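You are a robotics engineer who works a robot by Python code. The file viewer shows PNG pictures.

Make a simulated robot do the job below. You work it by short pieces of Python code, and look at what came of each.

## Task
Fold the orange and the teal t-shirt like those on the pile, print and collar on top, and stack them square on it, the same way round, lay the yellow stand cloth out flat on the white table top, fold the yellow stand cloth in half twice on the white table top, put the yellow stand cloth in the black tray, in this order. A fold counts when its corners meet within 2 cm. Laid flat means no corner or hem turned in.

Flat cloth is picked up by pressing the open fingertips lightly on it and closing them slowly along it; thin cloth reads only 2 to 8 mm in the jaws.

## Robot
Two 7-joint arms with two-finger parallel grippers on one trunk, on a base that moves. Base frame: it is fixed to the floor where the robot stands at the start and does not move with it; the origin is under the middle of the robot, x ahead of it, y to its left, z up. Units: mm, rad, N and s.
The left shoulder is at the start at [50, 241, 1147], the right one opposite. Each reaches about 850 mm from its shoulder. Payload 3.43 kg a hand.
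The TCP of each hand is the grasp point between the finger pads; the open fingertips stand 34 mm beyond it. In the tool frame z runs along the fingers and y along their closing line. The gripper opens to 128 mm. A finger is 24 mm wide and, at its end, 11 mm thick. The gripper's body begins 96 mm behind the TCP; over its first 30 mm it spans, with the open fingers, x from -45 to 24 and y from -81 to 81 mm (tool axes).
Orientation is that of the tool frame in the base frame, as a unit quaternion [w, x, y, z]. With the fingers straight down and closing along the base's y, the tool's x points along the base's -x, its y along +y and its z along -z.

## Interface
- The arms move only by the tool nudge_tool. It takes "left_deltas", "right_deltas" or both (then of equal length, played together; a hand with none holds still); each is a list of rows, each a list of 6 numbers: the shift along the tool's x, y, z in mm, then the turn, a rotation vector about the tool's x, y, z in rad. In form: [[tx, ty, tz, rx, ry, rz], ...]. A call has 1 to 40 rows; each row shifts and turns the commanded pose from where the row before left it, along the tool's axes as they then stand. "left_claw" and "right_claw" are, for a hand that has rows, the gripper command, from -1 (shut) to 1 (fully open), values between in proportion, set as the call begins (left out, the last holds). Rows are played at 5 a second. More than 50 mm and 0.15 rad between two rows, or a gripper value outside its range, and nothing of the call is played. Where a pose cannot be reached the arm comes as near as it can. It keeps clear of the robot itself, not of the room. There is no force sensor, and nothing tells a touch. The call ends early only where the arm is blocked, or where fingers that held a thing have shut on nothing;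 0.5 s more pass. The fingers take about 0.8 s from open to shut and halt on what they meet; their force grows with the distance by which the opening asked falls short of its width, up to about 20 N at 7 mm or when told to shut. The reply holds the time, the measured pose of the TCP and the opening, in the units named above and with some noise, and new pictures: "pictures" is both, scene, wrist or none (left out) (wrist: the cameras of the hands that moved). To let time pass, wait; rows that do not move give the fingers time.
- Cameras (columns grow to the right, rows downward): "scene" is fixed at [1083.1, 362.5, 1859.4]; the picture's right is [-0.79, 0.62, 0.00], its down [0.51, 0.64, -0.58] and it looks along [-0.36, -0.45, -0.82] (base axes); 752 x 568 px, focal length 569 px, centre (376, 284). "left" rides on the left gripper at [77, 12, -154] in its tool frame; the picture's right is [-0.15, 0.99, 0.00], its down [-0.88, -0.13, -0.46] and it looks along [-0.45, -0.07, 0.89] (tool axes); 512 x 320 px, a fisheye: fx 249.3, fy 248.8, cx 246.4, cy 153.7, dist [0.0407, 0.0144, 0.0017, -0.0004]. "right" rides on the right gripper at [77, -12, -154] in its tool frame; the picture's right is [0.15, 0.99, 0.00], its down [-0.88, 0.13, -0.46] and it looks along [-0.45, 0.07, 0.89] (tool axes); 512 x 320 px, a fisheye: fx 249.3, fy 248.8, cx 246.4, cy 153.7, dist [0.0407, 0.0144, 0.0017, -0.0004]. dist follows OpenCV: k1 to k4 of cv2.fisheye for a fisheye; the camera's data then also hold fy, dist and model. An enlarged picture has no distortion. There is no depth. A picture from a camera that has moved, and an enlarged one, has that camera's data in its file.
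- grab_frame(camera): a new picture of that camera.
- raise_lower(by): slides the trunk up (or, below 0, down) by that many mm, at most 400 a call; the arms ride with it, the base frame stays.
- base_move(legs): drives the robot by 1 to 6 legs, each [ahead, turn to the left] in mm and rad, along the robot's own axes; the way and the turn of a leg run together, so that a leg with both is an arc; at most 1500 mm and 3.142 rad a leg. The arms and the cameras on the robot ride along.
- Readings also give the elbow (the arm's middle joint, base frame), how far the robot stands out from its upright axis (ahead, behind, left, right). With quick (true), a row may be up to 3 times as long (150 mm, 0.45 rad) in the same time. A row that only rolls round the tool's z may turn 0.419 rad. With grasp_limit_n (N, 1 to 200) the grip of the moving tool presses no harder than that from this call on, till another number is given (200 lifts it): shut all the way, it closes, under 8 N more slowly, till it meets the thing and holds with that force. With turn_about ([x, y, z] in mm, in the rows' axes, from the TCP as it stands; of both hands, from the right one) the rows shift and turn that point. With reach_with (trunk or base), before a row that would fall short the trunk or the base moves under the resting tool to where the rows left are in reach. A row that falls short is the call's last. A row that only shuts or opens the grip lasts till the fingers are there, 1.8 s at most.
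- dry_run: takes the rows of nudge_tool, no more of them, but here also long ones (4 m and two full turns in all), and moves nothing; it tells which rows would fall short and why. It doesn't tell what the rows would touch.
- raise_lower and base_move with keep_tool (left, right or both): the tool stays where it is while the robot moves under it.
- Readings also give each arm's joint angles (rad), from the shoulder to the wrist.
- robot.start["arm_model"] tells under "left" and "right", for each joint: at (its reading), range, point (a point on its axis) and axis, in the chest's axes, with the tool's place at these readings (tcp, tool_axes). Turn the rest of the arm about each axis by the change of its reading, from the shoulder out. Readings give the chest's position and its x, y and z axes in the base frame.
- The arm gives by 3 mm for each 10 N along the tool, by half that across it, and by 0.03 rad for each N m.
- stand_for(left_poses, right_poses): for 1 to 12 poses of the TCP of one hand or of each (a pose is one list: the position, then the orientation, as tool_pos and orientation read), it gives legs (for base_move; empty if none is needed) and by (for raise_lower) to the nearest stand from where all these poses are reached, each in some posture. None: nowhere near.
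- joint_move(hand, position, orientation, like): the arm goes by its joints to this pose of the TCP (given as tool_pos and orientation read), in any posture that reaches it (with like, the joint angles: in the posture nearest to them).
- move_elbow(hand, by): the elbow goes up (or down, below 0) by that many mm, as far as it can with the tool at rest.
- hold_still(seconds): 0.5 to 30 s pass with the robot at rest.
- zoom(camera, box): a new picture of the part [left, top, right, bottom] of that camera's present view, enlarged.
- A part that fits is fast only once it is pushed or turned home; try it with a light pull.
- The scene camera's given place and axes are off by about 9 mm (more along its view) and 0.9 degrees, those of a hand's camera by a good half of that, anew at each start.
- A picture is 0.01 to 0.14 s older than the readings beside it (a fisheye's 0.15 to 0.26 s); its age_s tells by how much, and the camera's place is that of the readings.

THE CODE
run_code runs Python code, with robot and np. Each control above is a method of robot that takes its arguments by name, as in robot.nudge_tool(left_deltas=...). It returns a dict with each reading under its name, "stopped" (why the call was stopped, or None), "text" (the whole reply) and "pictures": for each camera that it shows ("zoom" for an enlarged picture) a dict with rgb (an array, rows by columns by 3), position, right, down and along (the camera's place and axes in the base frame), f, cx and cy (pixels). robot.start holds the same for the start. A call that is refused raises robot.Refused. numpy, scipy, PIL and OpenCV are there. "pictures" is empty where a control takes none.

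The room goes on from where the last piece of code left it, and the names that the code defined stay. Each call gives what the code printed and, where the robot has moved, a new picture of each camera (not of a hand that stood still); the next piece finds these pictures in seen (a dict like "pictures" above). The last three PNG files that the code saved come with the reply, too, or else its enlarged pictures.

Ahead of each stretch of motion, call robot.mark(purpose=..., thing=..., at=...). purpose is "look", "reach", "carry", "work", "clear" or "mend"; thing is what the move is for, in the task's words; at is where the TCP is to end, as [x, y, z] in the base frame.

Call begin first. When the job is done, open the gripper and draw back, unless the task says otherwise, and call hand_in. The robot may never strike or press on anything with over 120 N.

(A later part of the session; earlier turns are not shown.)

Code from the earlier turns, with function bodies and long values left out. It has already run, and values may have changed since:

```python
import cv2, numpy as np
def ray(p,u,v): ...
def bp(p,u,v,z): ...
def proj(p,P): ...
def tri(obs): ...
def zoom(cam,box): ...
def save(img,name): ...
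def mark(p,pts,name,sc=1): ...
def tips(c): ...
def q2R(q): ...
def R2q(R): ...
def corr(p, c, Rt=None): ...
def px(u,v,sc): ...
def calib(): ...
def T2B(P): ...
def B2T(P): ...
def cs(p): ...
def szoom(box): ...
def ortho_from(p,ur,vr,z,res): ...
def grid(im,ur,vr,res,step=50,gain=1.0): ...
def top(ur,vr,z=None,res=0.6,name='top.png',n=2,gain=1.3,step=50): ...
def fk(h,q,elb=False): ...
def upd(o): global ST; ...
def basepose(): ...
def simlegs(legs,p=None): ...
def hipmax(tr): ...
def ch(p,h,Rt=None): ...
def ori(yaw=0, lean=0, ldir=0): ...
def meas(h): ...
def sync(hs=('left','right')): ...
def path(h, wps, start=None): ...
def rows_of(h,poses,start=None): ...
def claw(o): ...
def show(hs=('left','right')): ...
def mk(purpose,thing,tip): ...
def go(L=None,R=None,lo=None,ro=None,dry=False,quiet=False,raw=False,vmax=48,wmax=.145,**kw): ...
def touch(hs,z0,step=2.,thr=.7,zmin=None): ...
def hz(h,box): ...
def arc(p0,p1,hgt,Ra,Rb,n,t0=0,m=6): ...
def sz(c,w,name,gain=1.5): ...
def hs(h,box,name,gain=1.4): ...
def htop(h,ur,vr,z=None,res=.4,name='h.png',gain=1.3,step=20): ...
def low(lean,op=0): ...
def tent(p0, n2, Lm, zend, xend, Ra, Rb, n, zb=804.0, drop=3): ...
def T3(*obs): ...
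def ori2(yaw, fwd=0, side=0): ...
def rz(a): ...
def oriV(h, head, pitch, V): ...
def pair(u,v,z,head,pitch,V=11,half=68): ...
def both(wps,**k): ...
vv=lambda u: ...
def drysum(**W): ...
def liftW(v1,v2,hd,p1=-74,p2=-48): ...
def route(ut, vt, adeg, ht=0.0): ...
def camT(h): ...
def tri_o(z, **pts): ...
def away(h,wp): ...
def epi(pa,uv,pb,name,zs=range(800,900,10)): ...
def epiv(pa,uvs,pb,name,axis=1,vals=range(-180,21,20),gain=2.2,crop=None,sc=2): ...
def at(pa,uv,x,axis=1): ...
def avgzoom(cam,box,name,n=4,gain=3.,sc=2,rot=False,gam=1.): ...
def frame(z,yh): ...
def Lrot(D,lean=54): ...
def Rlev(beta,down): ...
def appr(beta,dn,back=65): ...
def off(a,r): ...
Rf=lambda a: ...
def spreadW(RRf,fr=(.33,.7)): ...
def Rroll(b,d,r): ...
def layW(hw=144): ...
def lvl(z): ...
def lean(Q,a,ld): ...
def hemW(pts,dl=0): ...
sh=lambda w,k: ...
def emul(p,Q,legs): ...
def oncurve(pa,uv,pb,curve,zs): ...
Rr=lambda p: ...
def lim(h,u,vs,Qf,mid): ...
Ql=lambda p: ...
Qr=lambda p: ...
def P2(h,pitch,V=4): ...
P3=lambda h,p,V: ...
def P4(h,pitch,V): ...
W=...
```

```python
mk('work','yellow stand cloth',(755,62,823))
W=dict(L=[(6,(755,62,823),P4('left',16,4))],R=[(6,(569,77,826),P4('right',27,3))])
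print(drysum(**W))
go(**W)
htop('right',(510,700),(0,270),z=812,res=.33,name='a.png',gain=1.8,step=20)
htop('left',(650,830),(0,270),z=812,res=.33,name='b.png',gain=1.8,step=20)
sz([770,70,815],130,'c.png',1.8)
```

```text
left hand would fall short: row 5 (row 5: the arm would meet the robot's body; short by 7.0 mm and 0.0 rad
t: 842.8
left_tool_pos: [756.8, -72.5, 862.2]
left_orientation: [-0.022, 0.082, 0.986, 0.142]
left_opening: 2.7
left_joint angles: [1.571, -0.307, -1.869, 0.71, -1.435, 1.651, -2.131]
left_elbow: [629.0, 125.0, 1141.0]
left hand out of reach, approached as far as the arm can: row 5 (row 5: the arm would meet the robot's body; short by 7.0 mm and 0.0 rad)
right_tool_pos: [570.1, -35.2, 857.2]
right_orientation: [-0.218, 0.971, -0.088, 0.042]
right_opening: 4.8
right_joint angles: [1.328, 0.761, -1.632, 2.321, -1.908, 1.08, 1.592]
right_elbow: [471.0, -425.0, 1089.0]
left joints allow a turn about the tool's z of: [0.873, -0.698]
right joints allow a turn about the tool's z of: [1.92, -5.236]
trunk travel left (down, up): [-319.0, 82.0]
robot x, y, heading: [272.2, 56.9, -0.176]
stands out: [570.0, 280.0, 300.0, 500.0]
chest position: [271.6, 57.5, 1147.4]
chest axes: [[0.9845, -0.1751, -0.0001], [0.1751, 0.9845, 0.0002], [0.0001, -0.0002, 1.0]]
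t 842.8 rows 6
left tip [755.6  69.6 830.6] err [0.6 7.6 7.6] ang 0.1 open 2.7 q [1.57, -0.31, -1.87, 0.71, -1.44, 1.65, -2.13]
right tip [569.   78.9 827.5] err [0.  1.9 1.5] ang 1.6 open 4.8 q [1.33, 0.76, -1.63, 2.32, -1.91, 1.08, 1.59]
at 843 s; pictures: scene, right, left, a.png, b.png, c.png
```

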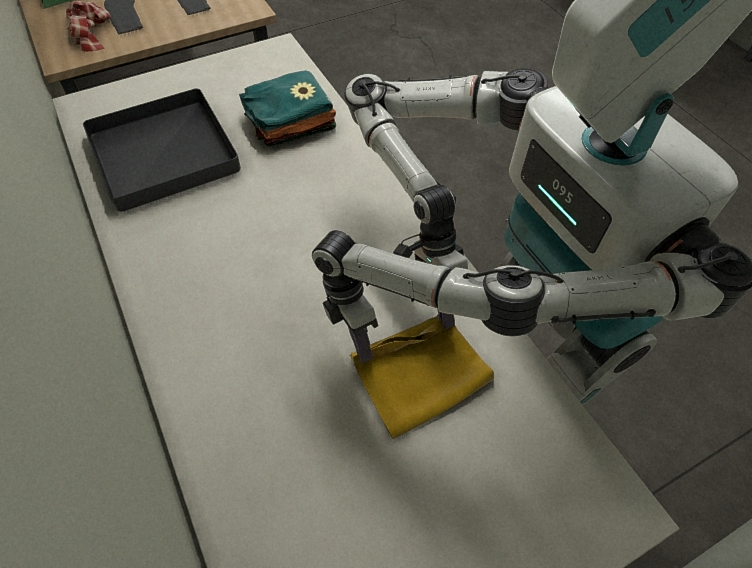

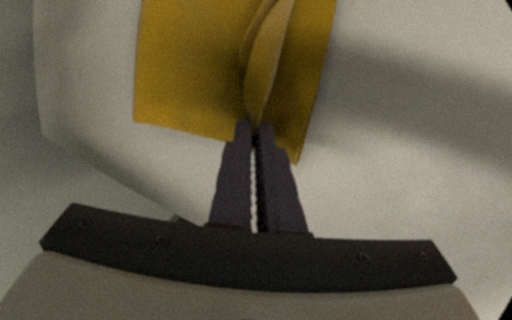

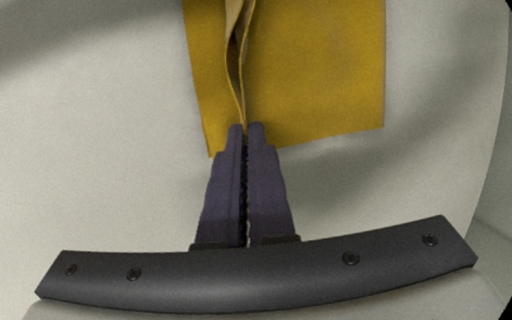

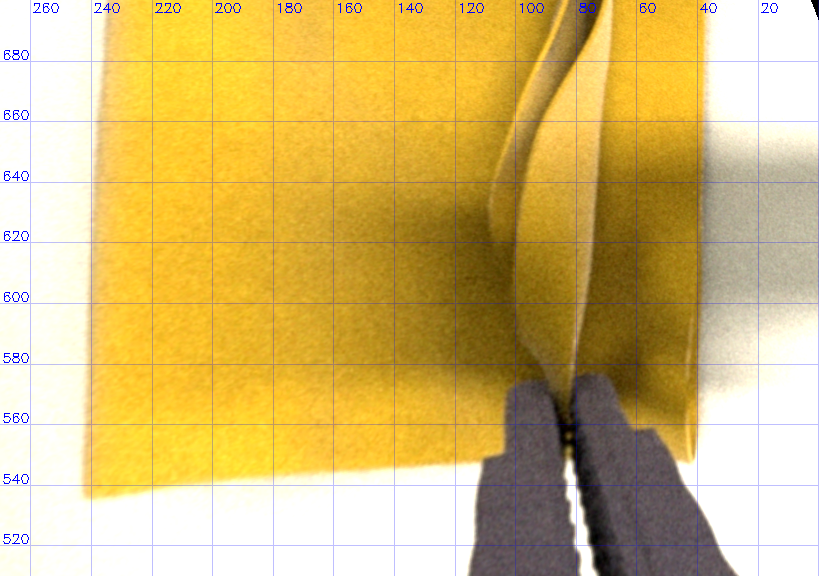

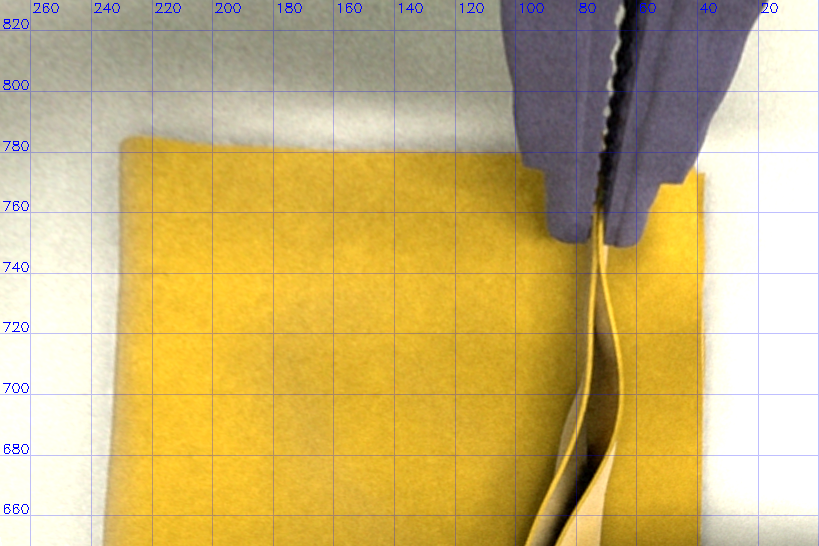

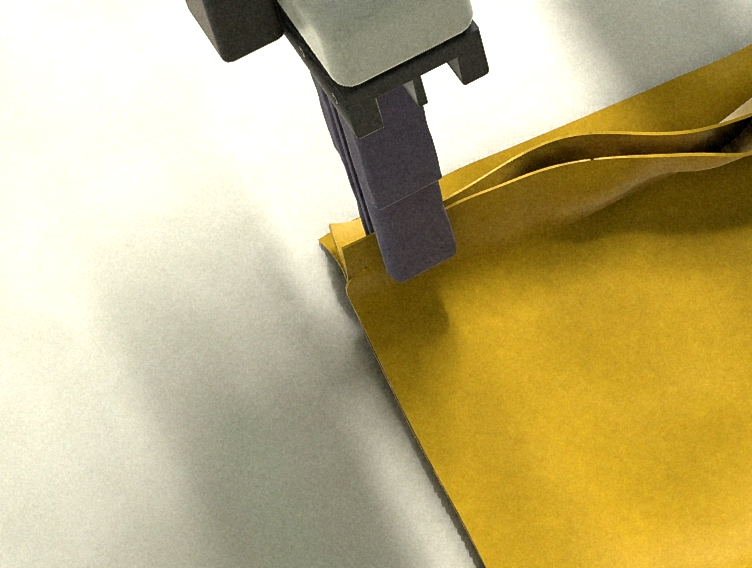

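```python
sync()
W=dict(L=[(4,(755,62,822),P4('left',12.5,4))],R=[(4,(569,73,823),P4('right',36,3))])
s=drysum(**W);print(s[:200])
if 'every row' in s:
    go(**W)
    go(L=[(4,None,None)],R=[(4,None,None)],lo=26,ro=32,grasp_limit_n=25)
htop('right',(510,700),(0,270),z=812,res=.33,name='a.png',gain=1.8,step=20)
htop('left',(650,830),(0,270),z=812,res=.33,name='b.png',gain=1.8,step=20)
sz([680,70,815],230,'c.png',1.8)
```

```text
every row is in reach
t 844.2 rows 4
left tip [755.3  62.3 822. ] err [ 0.3  0.3 -0. ] ang 0.2 open 2.7 q [1.56, -0.27, -1.85, 0.77, -1.43, 1.59, -2.12]
right tip [568.7  73.3 822.5] err [-0.3  0.3 -0.5] ang 0.4 open 4.8 q [1.21, 0.95, -1.63, 2.34, -1.93, 0.84, 1.42]
t 845.6 rows 4
left tip [755.2  62.1 822.1] err [0.2 0.1 0.1] ang 0.2 open 25.8 q [1.56, -0.27, -1.85, 0.77, -1.43, 1.59, -2.12]
right tip [568.5  73.2 822.6] err [-0.5  0.2 -0.4] ang 0.4 open 31.6 q [1.21, 0.95, -1.63, 2.34, -1.93, 0.84, 1.42]
at 846 s; pictures: scene, right, left, a.png, b.png, c.png
```

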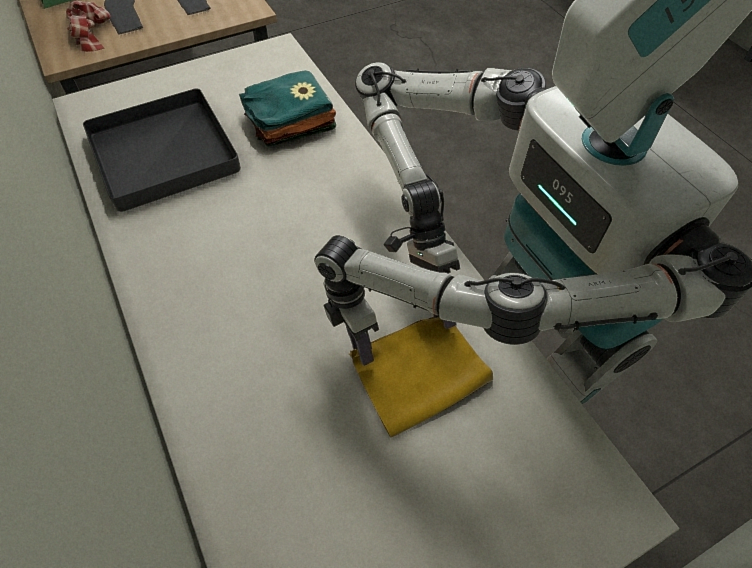

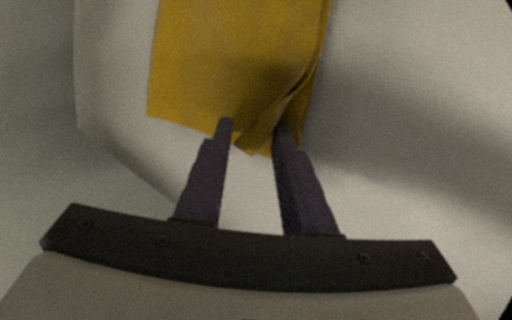

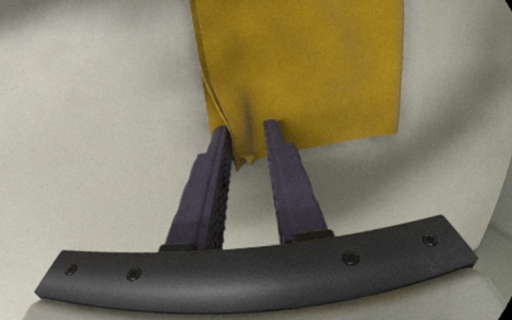

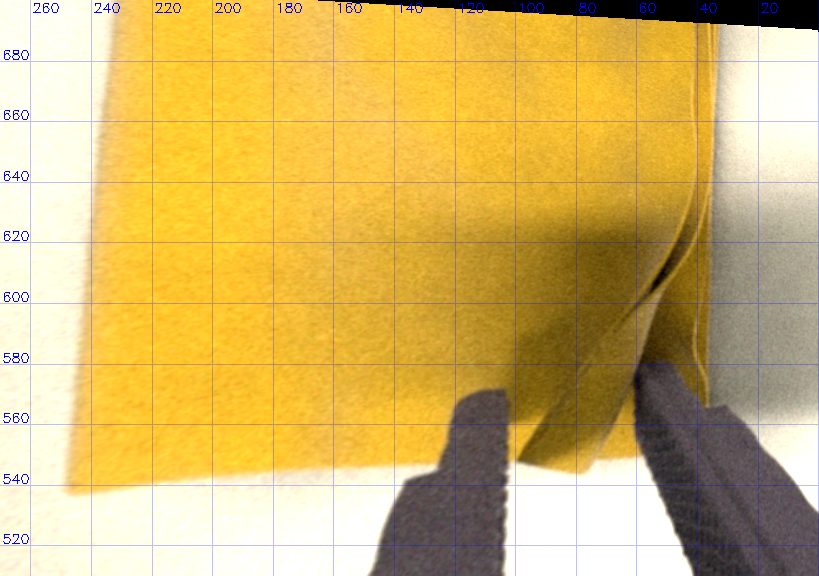

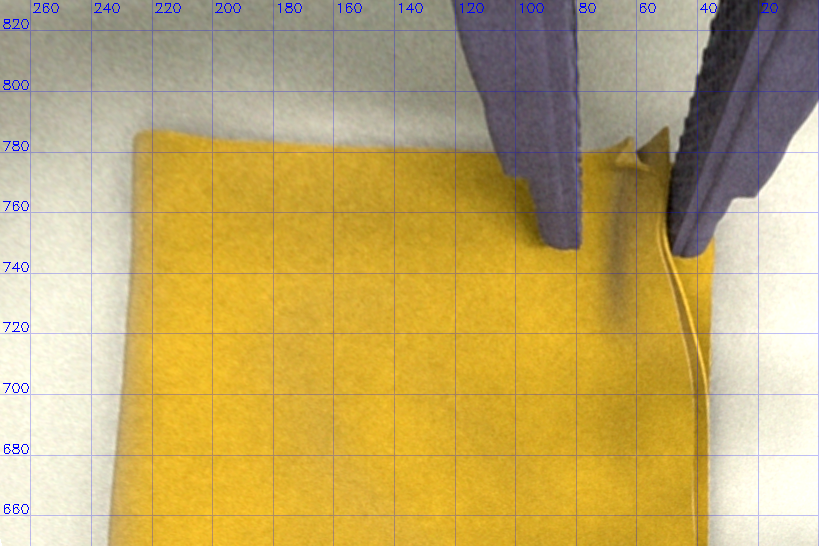

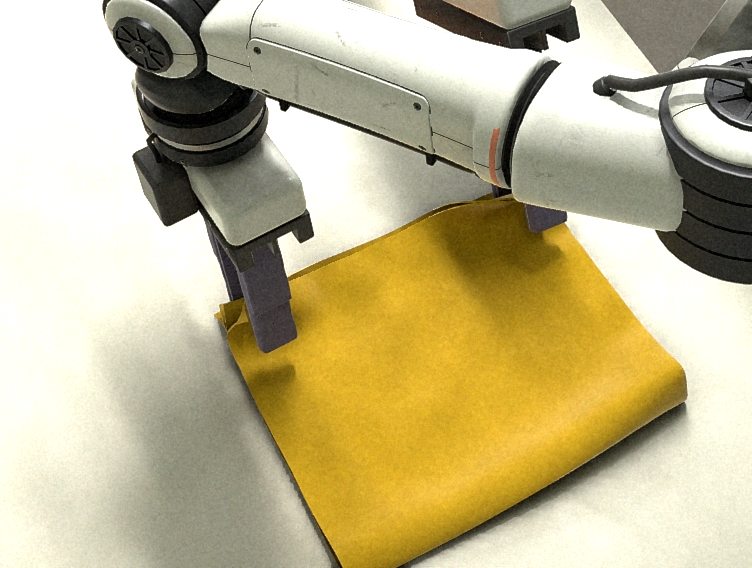

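```python
mk('clear','yellow stand cloth',(755,25,880))
W=dict(L=[(3,(755,44,825),P4('left',8,4)),(6,(755,22,832),P4('left',3,4)),(10,(755,22,880),P4('left',2,4))],
       R=[(3,(568,56,831),P4('right',30,3)),(6,(568,26,836),P4('right',22,3)),(10,(566,10,880),P4('right',12,3))])
s=drysum(**W);print(s[:200])
if 'every row' in s: go(**W)
htop('right',(510,720),(0,270),z=810,res=.33,name='a.png',gain=1.8,step=20)
htop('left',(630,830),(0,270),z=810,res=.33,name='b.png',gain=1.8,step=20)
sz([680,110,815],300,'c.png',1.8)
```

```text
every row is in reach
t 848.1 rows 10
left tip [754.7  21.5 879.9] err [-0.3 -0.5 -0.1] ang 0.1 open 25.8 q [1.64, -0.21, -1.72, 0.84, -1.36, 1.57, -2.1]
right tip [565.8  10.2 880.3] err [-0.2  0.2  0.3] ang 0.4 open 31.6 q [1.55, 0.8, -1.58, 2.4, -1.66, 1.36, 1.61]
at 848 s; pictures: scene, right, left, a.png, b.png, c.png
```

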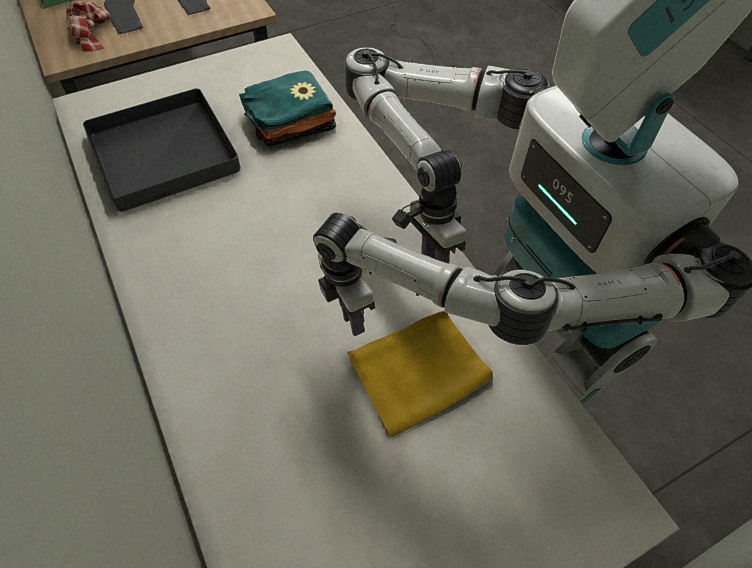

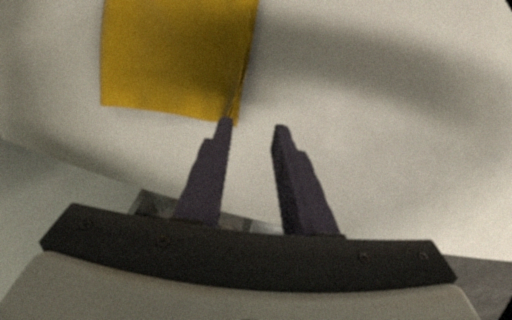

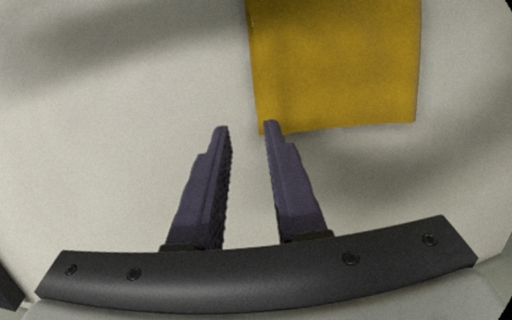

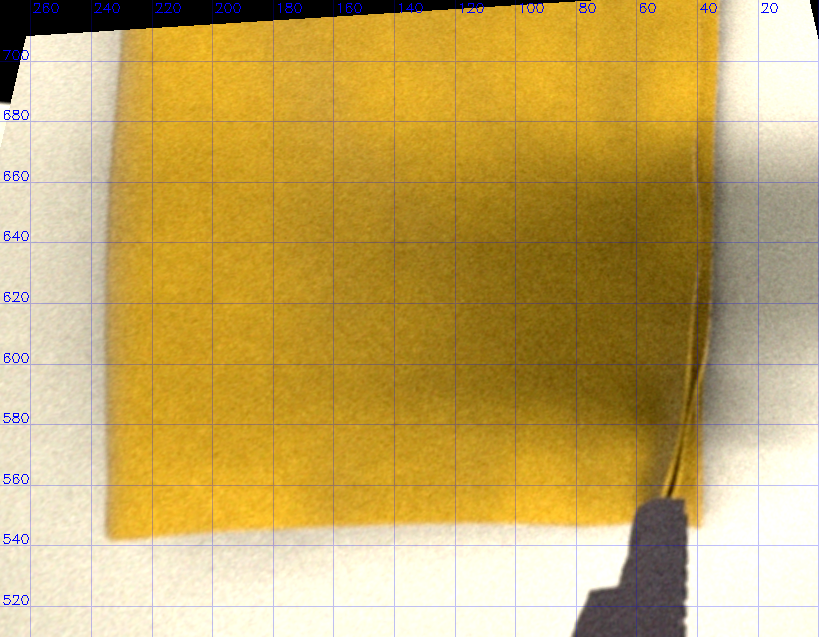

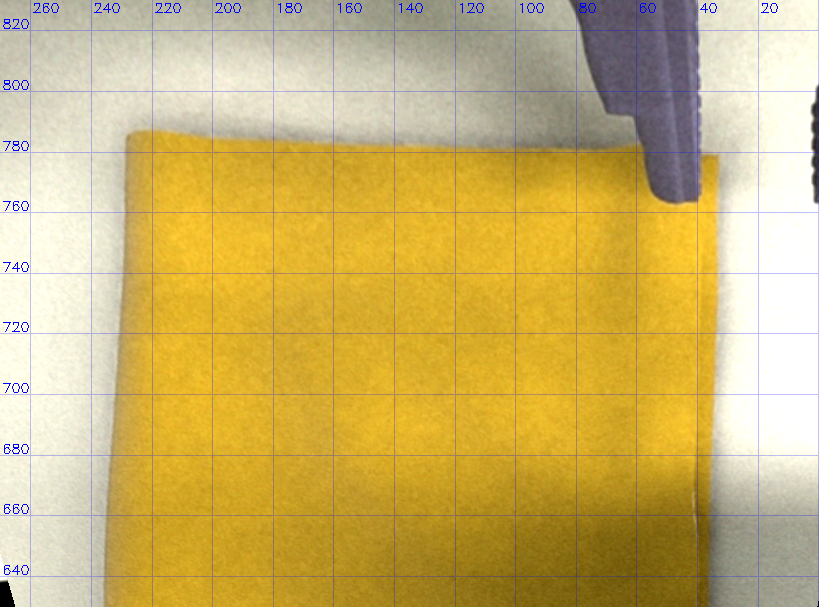

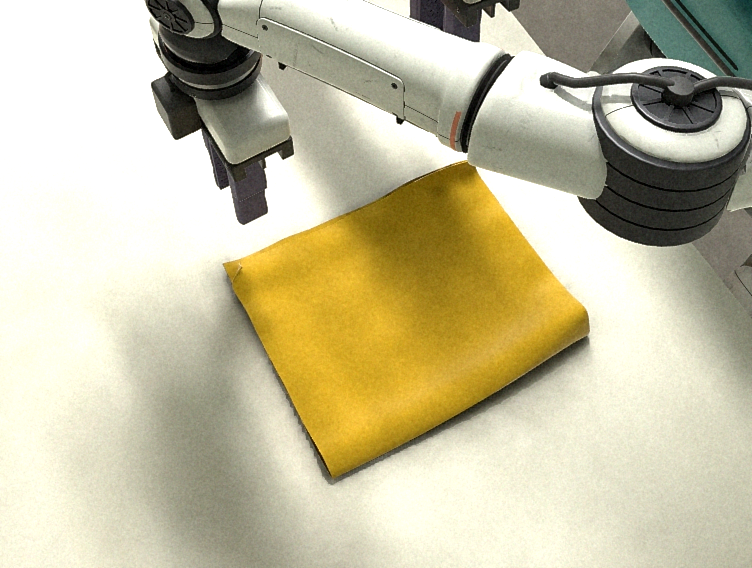

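```python
sz([778,42,812],70,'a.png',1.9)
pa=robot.zoom(camera='right',box=[205,70,265,135])['pictures']['zoom']
hs('right',[200,65,270,135],'b.png',1.8)
hs('left',[240,95,300,150],'c.png',1.8)
```

```text
at 848 s; pictures: a.png, b.png, c.png
```

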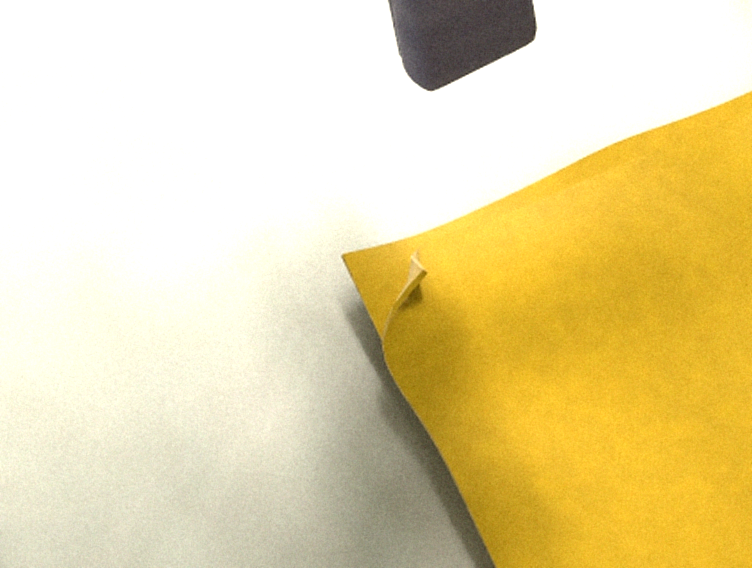

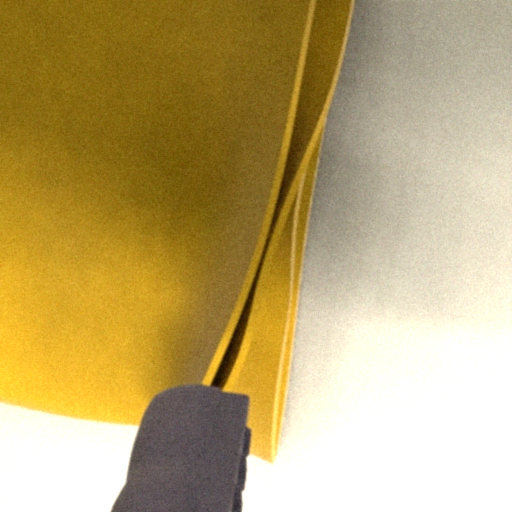

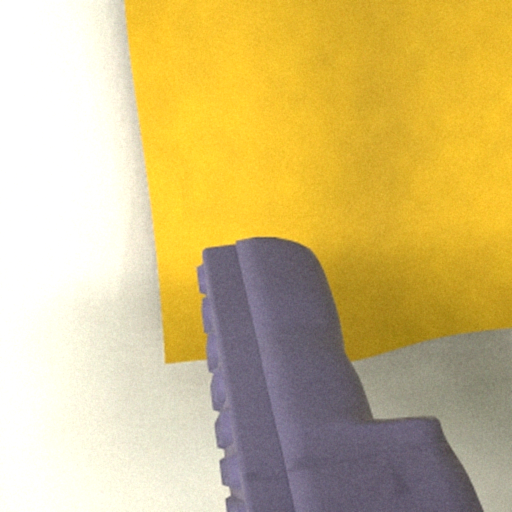

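```python
mk('work','yellow stand cloth',(773,80,830))
W=dict(L=[(3,(766,62,868),P4('left',0,3)),(7,(773,80,830),P4('left',0,2))],
       R=[(3,(562,62,868),P4('right',5,2)),(7,(561,86,830),P4('right',0,0))])
s=drysum(**W);print(s[:200])
if 'every row' in s: go(**W,lo=0,ro=0)
hs('right',[235,75,325,165],'a.png',1.8)
pR=robot.zoom(camera='right',box=[235,75,325,165])['pictures']['zoom']
hs('left',[180,85,260,165],'b.png',1.8)
sz([680,80,815],260,'c.png',1.8)
```

```text
every row is in reach
t 849.9 rows 7
left tip [772.8  80.3 829.8] err [-0.2  0.3 -0.2] ang 0.3 open 0.0 q [1.59, 0.01, -1.79, 1.07, -1.41, 1.41, -2.1]
right tip [560.5  86.7 829.6] err [-0.5  0.7 -0.4] ang 0.5 open 0.0 q [1.51, 0.29, -1.69, 2.09, -1.69, 1.49, 1.81]
at 850 s; pictures: scene, right, left, a.png, b.png, c.png
```

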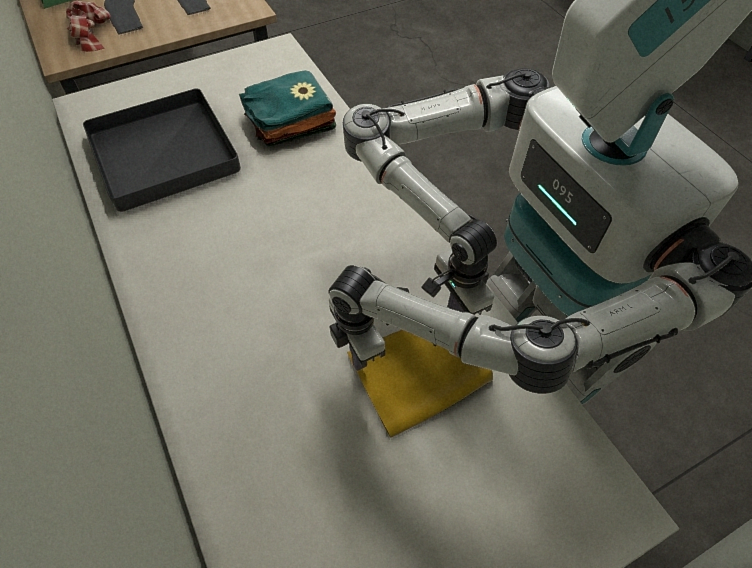

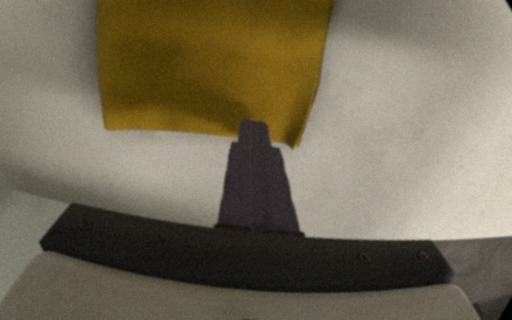

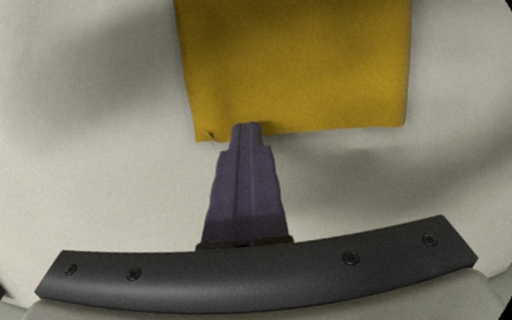

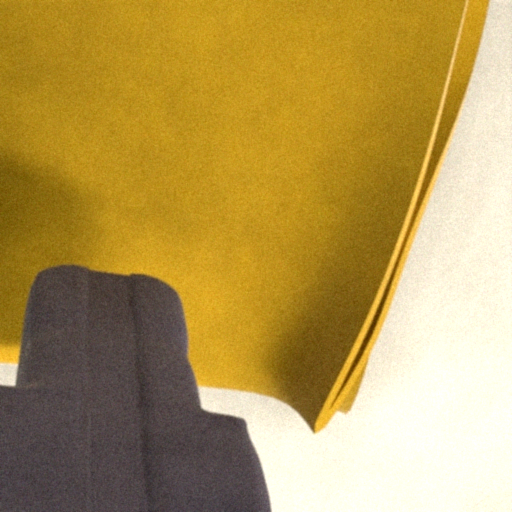

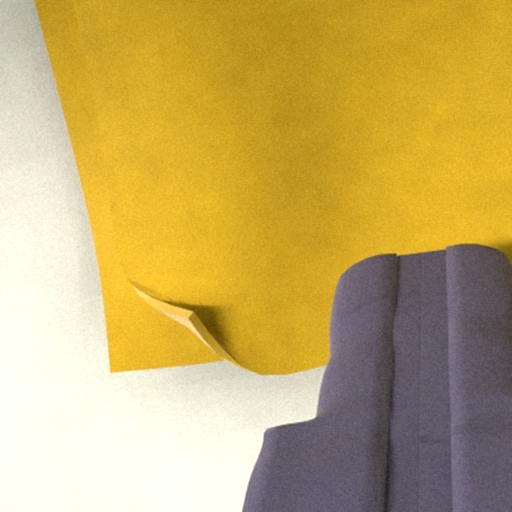

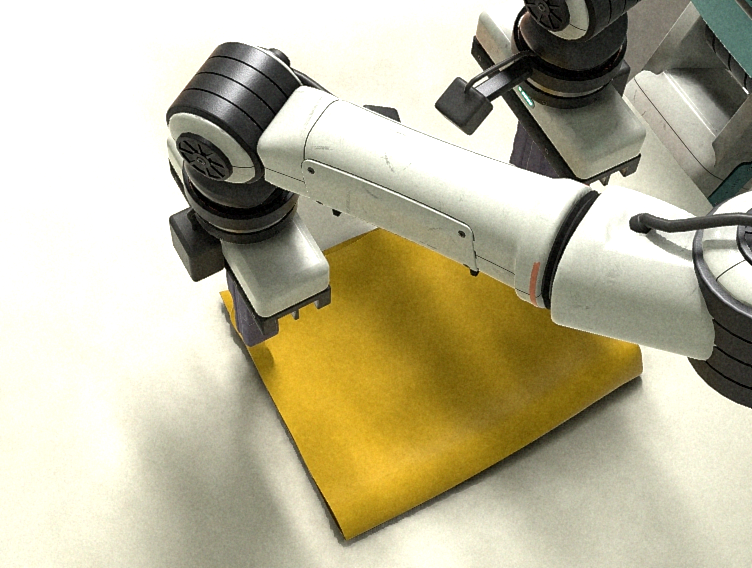

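```python
mk('work','yellow stand cloth',(775,43,807.5))
W=dict(L=[(2,(766,72,814),None),(5,(774,47,811),None),(7,(775,43,807),None),(9,None,None),(13,(772,50,850),None)],
       R=[(2,(558,76,815),None),(5,(556,50,813),None),(7,(556,46,807),None),(9,None,None),(13,(558,62,850),None)])
s=drysum(**W);print(s[:200])
if 'every row' in s: go(**W)
hs('right',[225,75,315,165],'a.png',1.8)
hs('left',[190,85,270,165],'b.png',1.8)
sz([778,42,812],90,'c.png',1.9)
```

```text
every row is in reach
t 853.1 rows 13
left tip [771.7  50.2 850. ] err [-0.3  0.2  0. ] ang 0.2 open 0.0 q [1.61, -0.09, -1.76, 0.97, -1.4, 1.45, -2.1]
right tip [557.4  62.8 850.3] err [-0.6  0.8  0.3] ang 0.5 open 0.0 q [1.56, 0.38, -1.67, 2.17, -1.64, 1.5, 1.8]
at 853 s; pictures: scene, right, left, a.png, b.png, c.png
```

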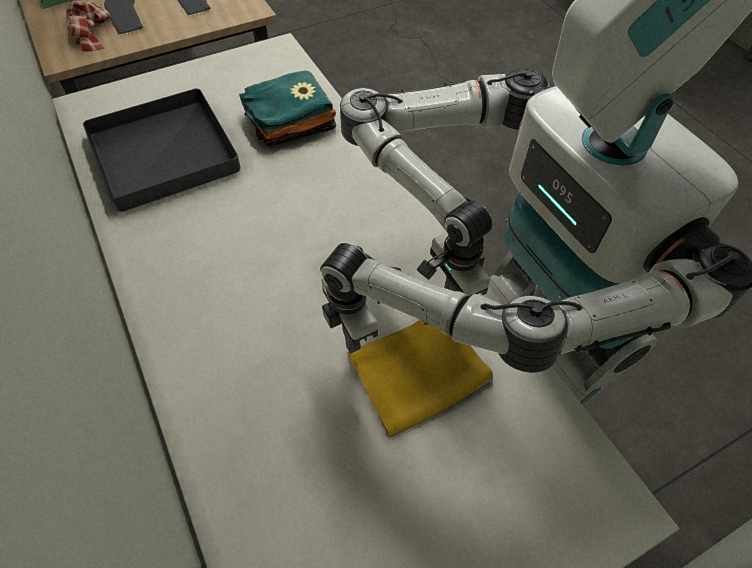

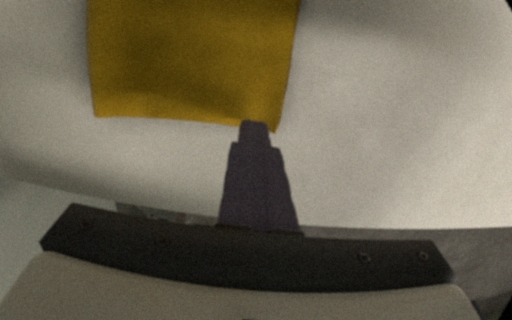

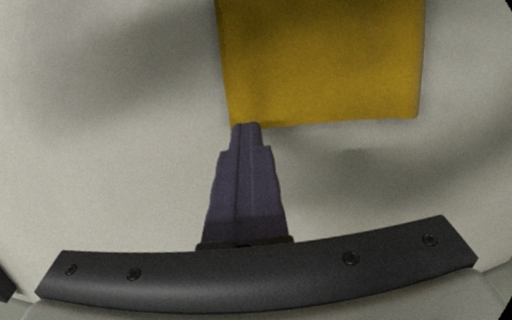

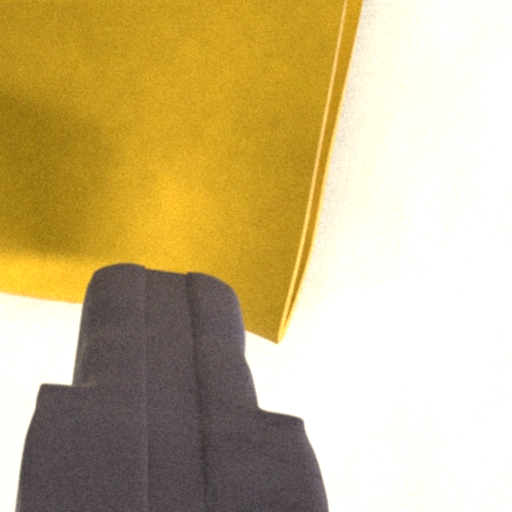

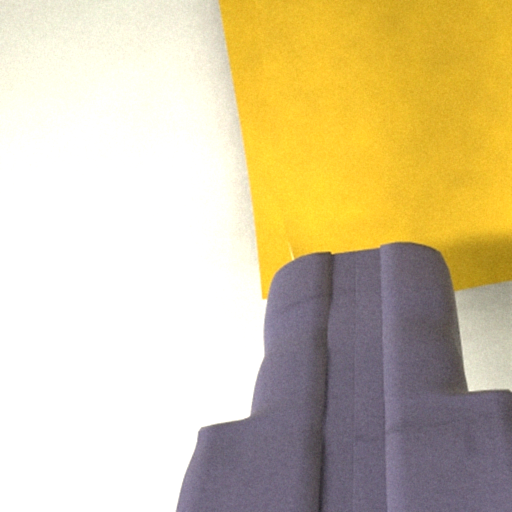

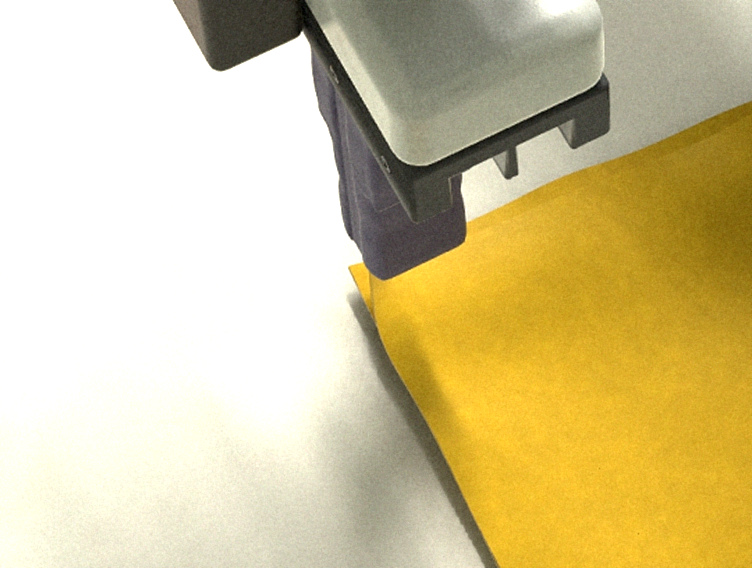

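```python
legs=[[-75*np.pi/2,-np.radians(88)],[620,0]]
tr=simlegs(legs);print(tr[49],tr[-1],hipmax(tr))
A=dict(L=[(4,(735,120,885),P4('left',0,3)),(9,(664,217,845),P4('left',-3,0))],
       R=[(4,(545,-20,915),ori(-160)),(11,(520,-170,960),ori(-90))])
print(drysum(**A))
Lw=A['L']+[(12,(664,217,805),None),(22,(664,200,1010),P4('left',-25,0)),(34,(650,430,1080),oriV('left',0,-35,0))]
print(drysum(L=Lw,R=A['R']))
E=lambda p,pit:emul(p,oriV('left',-90,pit,0),legs)
Lw2=Lw+[(46,*E((943,-790,1060),-40)),(50,*E((943,-780,980),-40)),(60,*E((943,-630,822),-25))]
for w in Lw2[-3:]: print(w[1].round())
print(drysum(L=Lw2,R=A['R']))
```

```text
[181.5 177.6  -1.5] [ 202.6 -442.1   -1.5] 403.3181881513364
every row is in reach
every row is in reach
[ 632.  831. 1060.]
[622. 832. 980.]
[472. 837. 822.]
every row is in reach
at 853 s; pictures: scene
```

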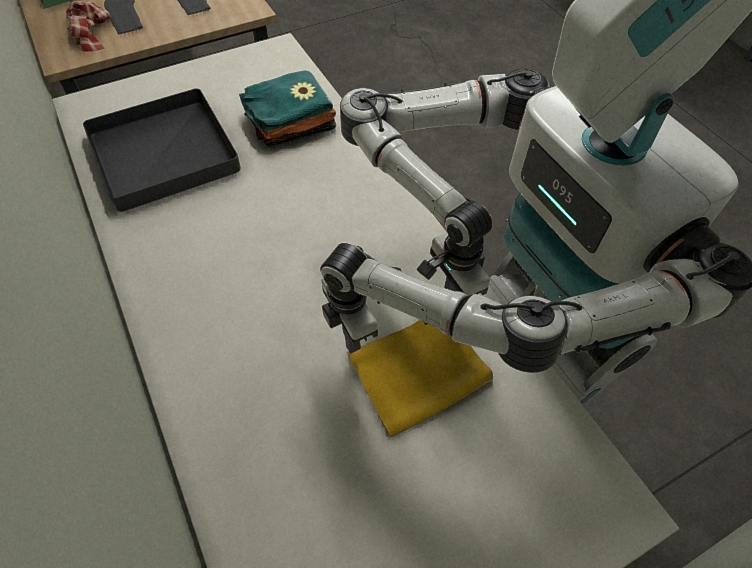

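```python
mk('reach','yellow stand cloth',(664,217,845))
go(**A,lo=48,ro=40)
top((500,830),(-10,290),z=810,res=0.45,name='a.png',gain=1.8,step=20)
sz([778,42,812],70,'b.png',1.9)
sz([552,45,812],70,'c.png',1.9)
```

```text
t 856.3 rows 14
left tip [663.7 216.7 844.7] err [-0.3 -0.3 -0.3] ang 0.2 open 48.3 q [1.7, 0.62, -1.83, 1.95, -1.53, 1.31, -1.83]
right tip [ 518.5 -169.3  959.2] err [-1.5  0.7 -0.8] ang 0.5 open 40.1 q [1.68, 1.35, -1.3, 2.51, -1.25, 1.77, -0.37]
at 856 s; pictures: scene, right, left, a.png, b.png, c.png
```

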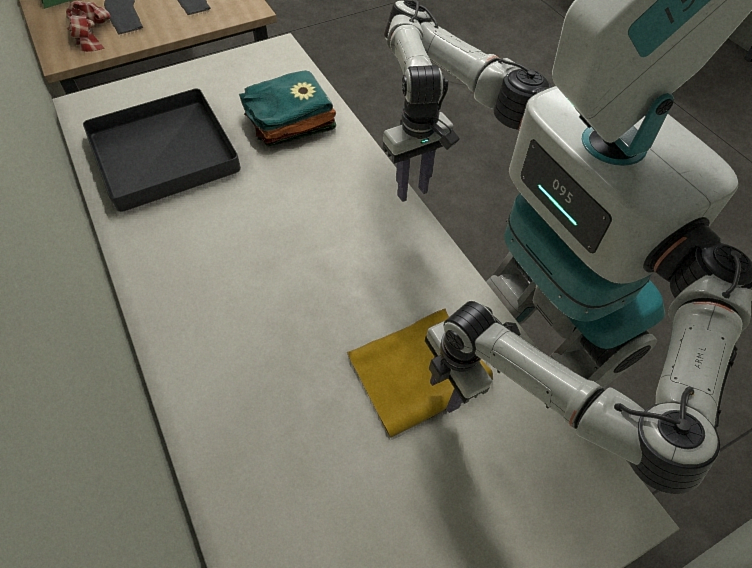

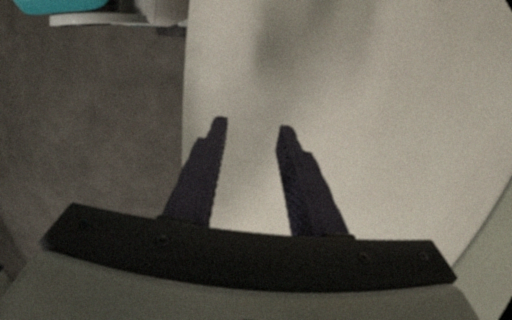

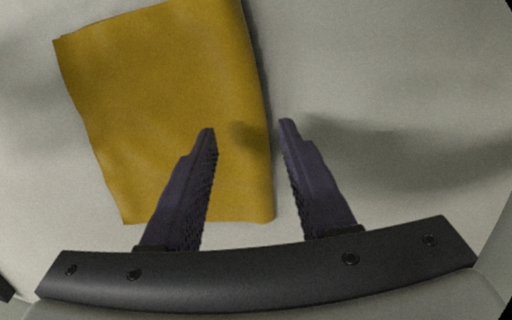

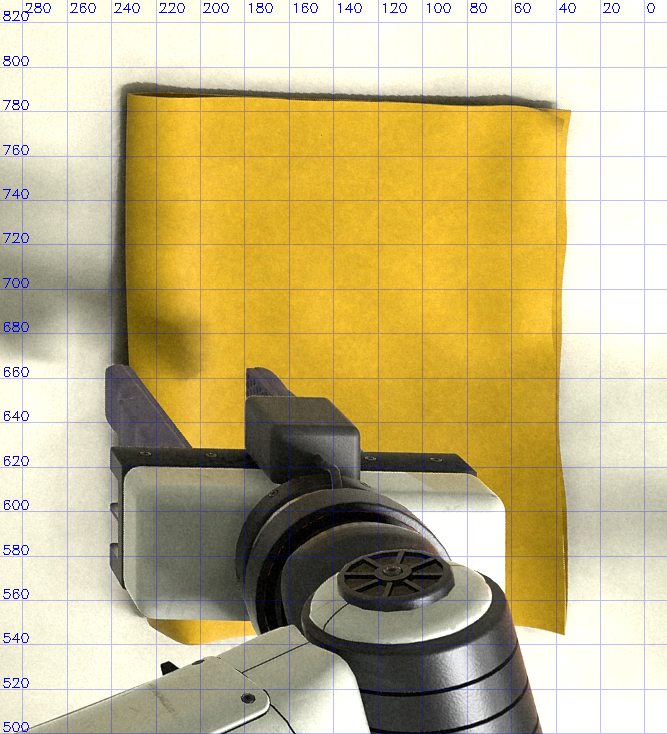

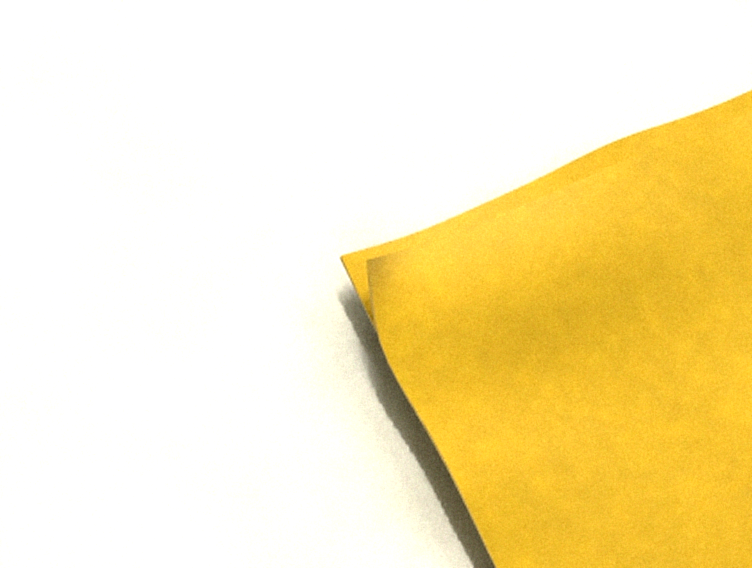

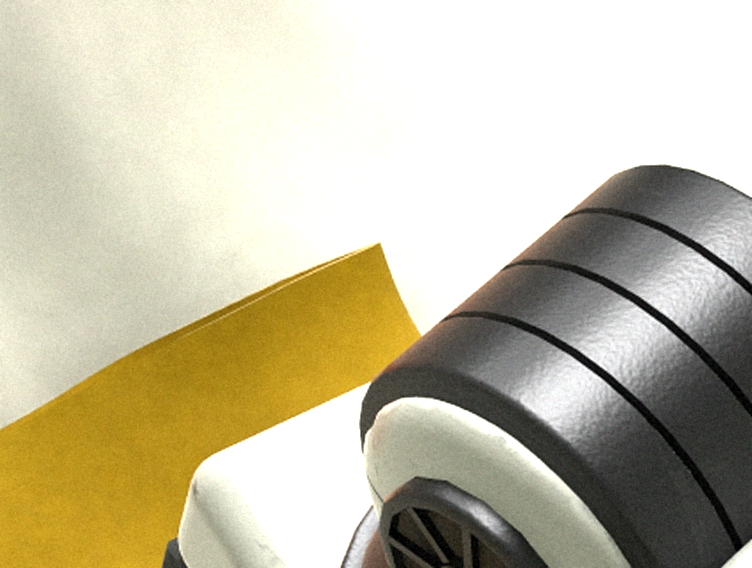

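```python
s1=sz([778,42,812],70,'x.png',1.9);s2=sz([552,45,812],70,'x.png',1.9)
h1=hs('left',[105,195,155,240],'a.png',1.8);h2=hs('left',[35,20,95,80],'b.png',1.8)
htop('left',(590,740),(170,280),z=810,res=.22,name='c.png',gain=1.8,step=10)
```

```text
at 856 s; pictures: a.png, b.png, c.png
```

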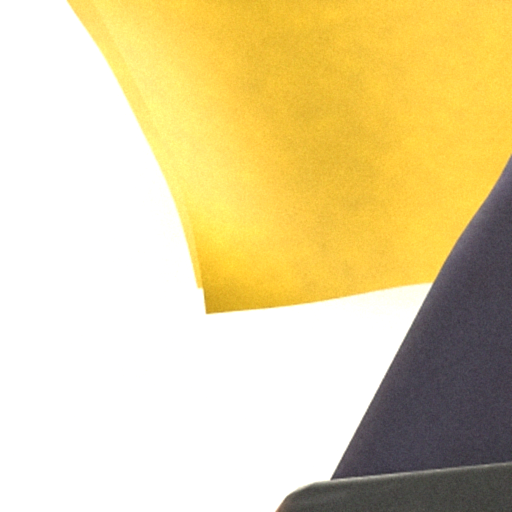

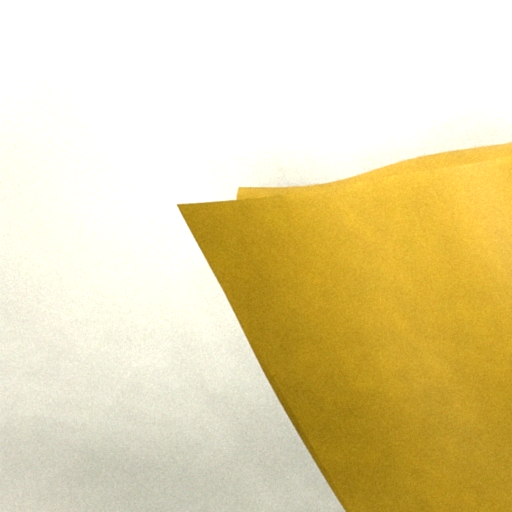

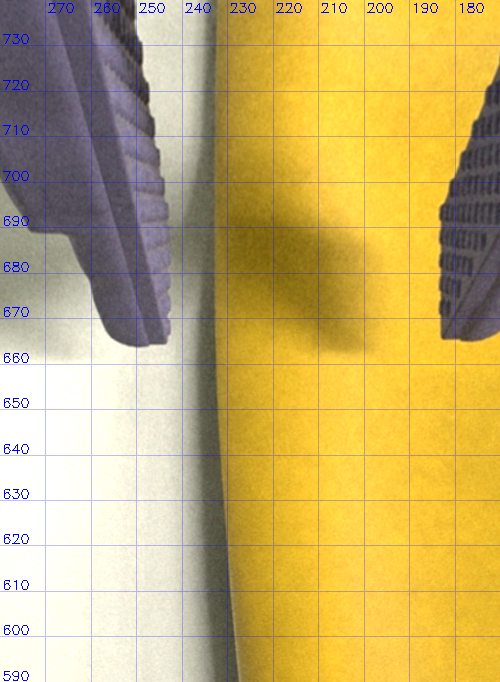

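```python
np.set_printoptions(precision=1,suppress=True)
print('P',T3((s1,367,260),(h1,207,313)));print('Q',T3((s1,342,257),(h1,198,288)))
print('near top',T3((s2,381,243),(h2,177,205)));print('near bottom',at(h2,(239,187),804,2))
```

```text
P (array([777.7,  39.7, 817. ]), [np.float64(0.2), np.float64(0.2)])
Q (array([779.8,  32.9, 809. ]), [np.float64(0.3), np.float64(0.3)])
near top (array([547.8,  40.8, 818.8]), [np.float64(0.3), np.float64(0.3)])
near bottom [543.7  40.3 804. ]
at 856 s; pictures: none, as the robot has not moved
```

```python
mk('reach','yellow stand cloth',(664,215,805))
go(L=[(2,(664,216,824),None),(6,(664,215,804.8),None)])
htop('left',(590,740),(170,280),z=810,res=.22,name='a.png',gain=1.8,step=10)
sz([664,215,812],130,'b.png',1.9)
```

```text
t 857.8 rows 6
left tip [663.4 214.6 804.8] err [-0.6 -0.4  0. ] ang 0.2 open 48.3 q [1.62, 0.6, -1.87, 1.93, -1.62, 1.25, -1.82]
at 858 s; pictures: scene, left, a.png, b.png
```

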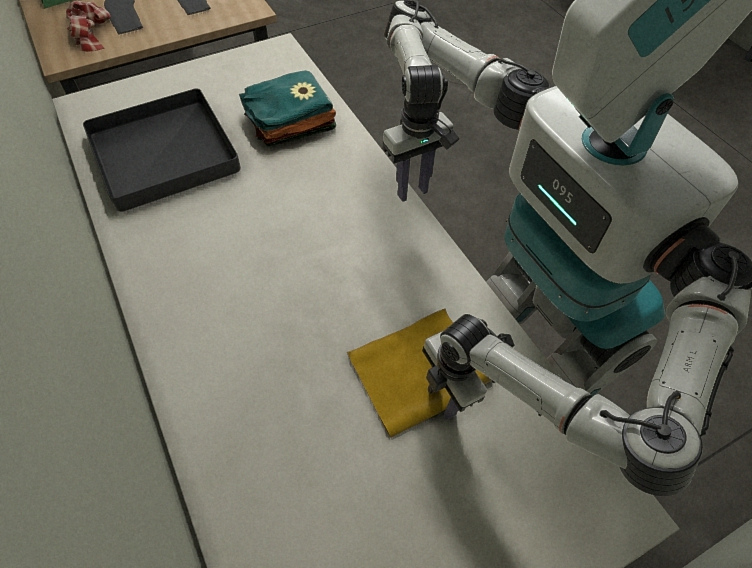

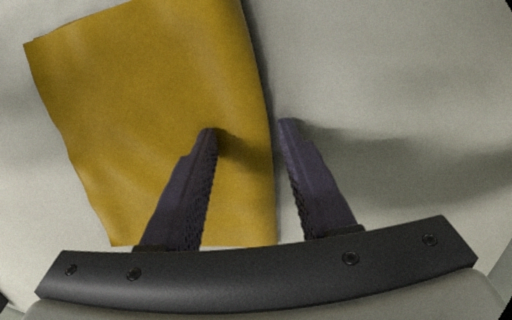

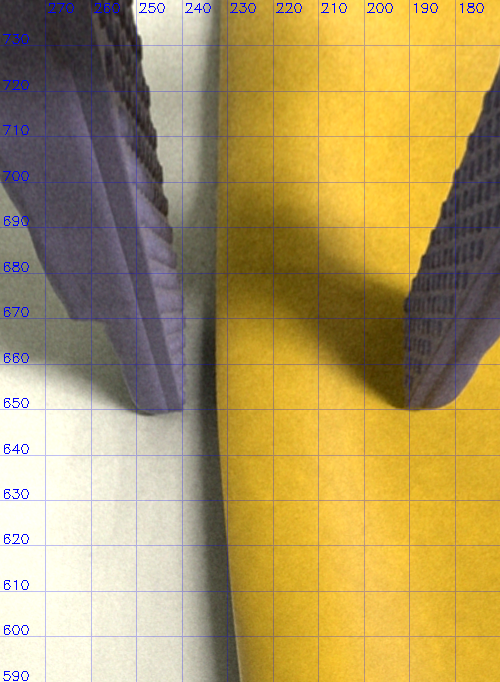

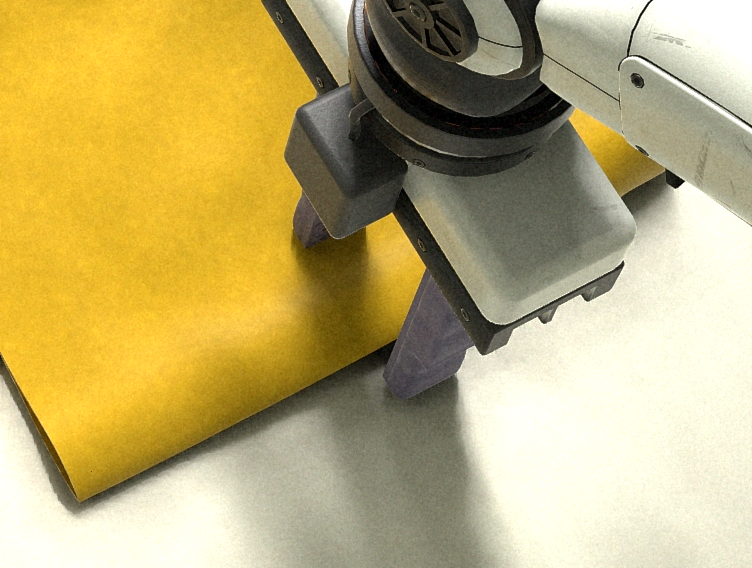

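```python
mk('work','yellow stand cloth',(664,212,803.6))
go(L=[(1,(664,215,803.5),None),(2,None,None)])
go(L=[(5,(664,211,803.7),None)],lo=24,grasp_limit_n=7)
htop('left',(590,740),(170,280),z=810,res=.22,name='a.png',gain=1.8,step=10)
top((500,830),(-10,290),z=810,res=0.45,name='b.png',gain=1.8,step=20)
sz([664,215,812],130,'c.png',1.9)
```

```text
t 858.3 rows 2
left tip [663.5 214.7 803.9] err [-0.5 -0.3  0.4] ang 0.2 open 47.9 q [1.62, 0.6, -1.87, 1.93, -1.62, 1.25, -1.82]
t 861.4 rows 5
left tip [664.2 211.2 804. ] err [0.2 0.2 0.3] ang 0.2 open 23.5 q [1.62, 0.59, -1.87, 1.91, -1.61, 1.25, -1.82]
at 861 s; pictures: scene, left, a.png, b.png, c.png
```

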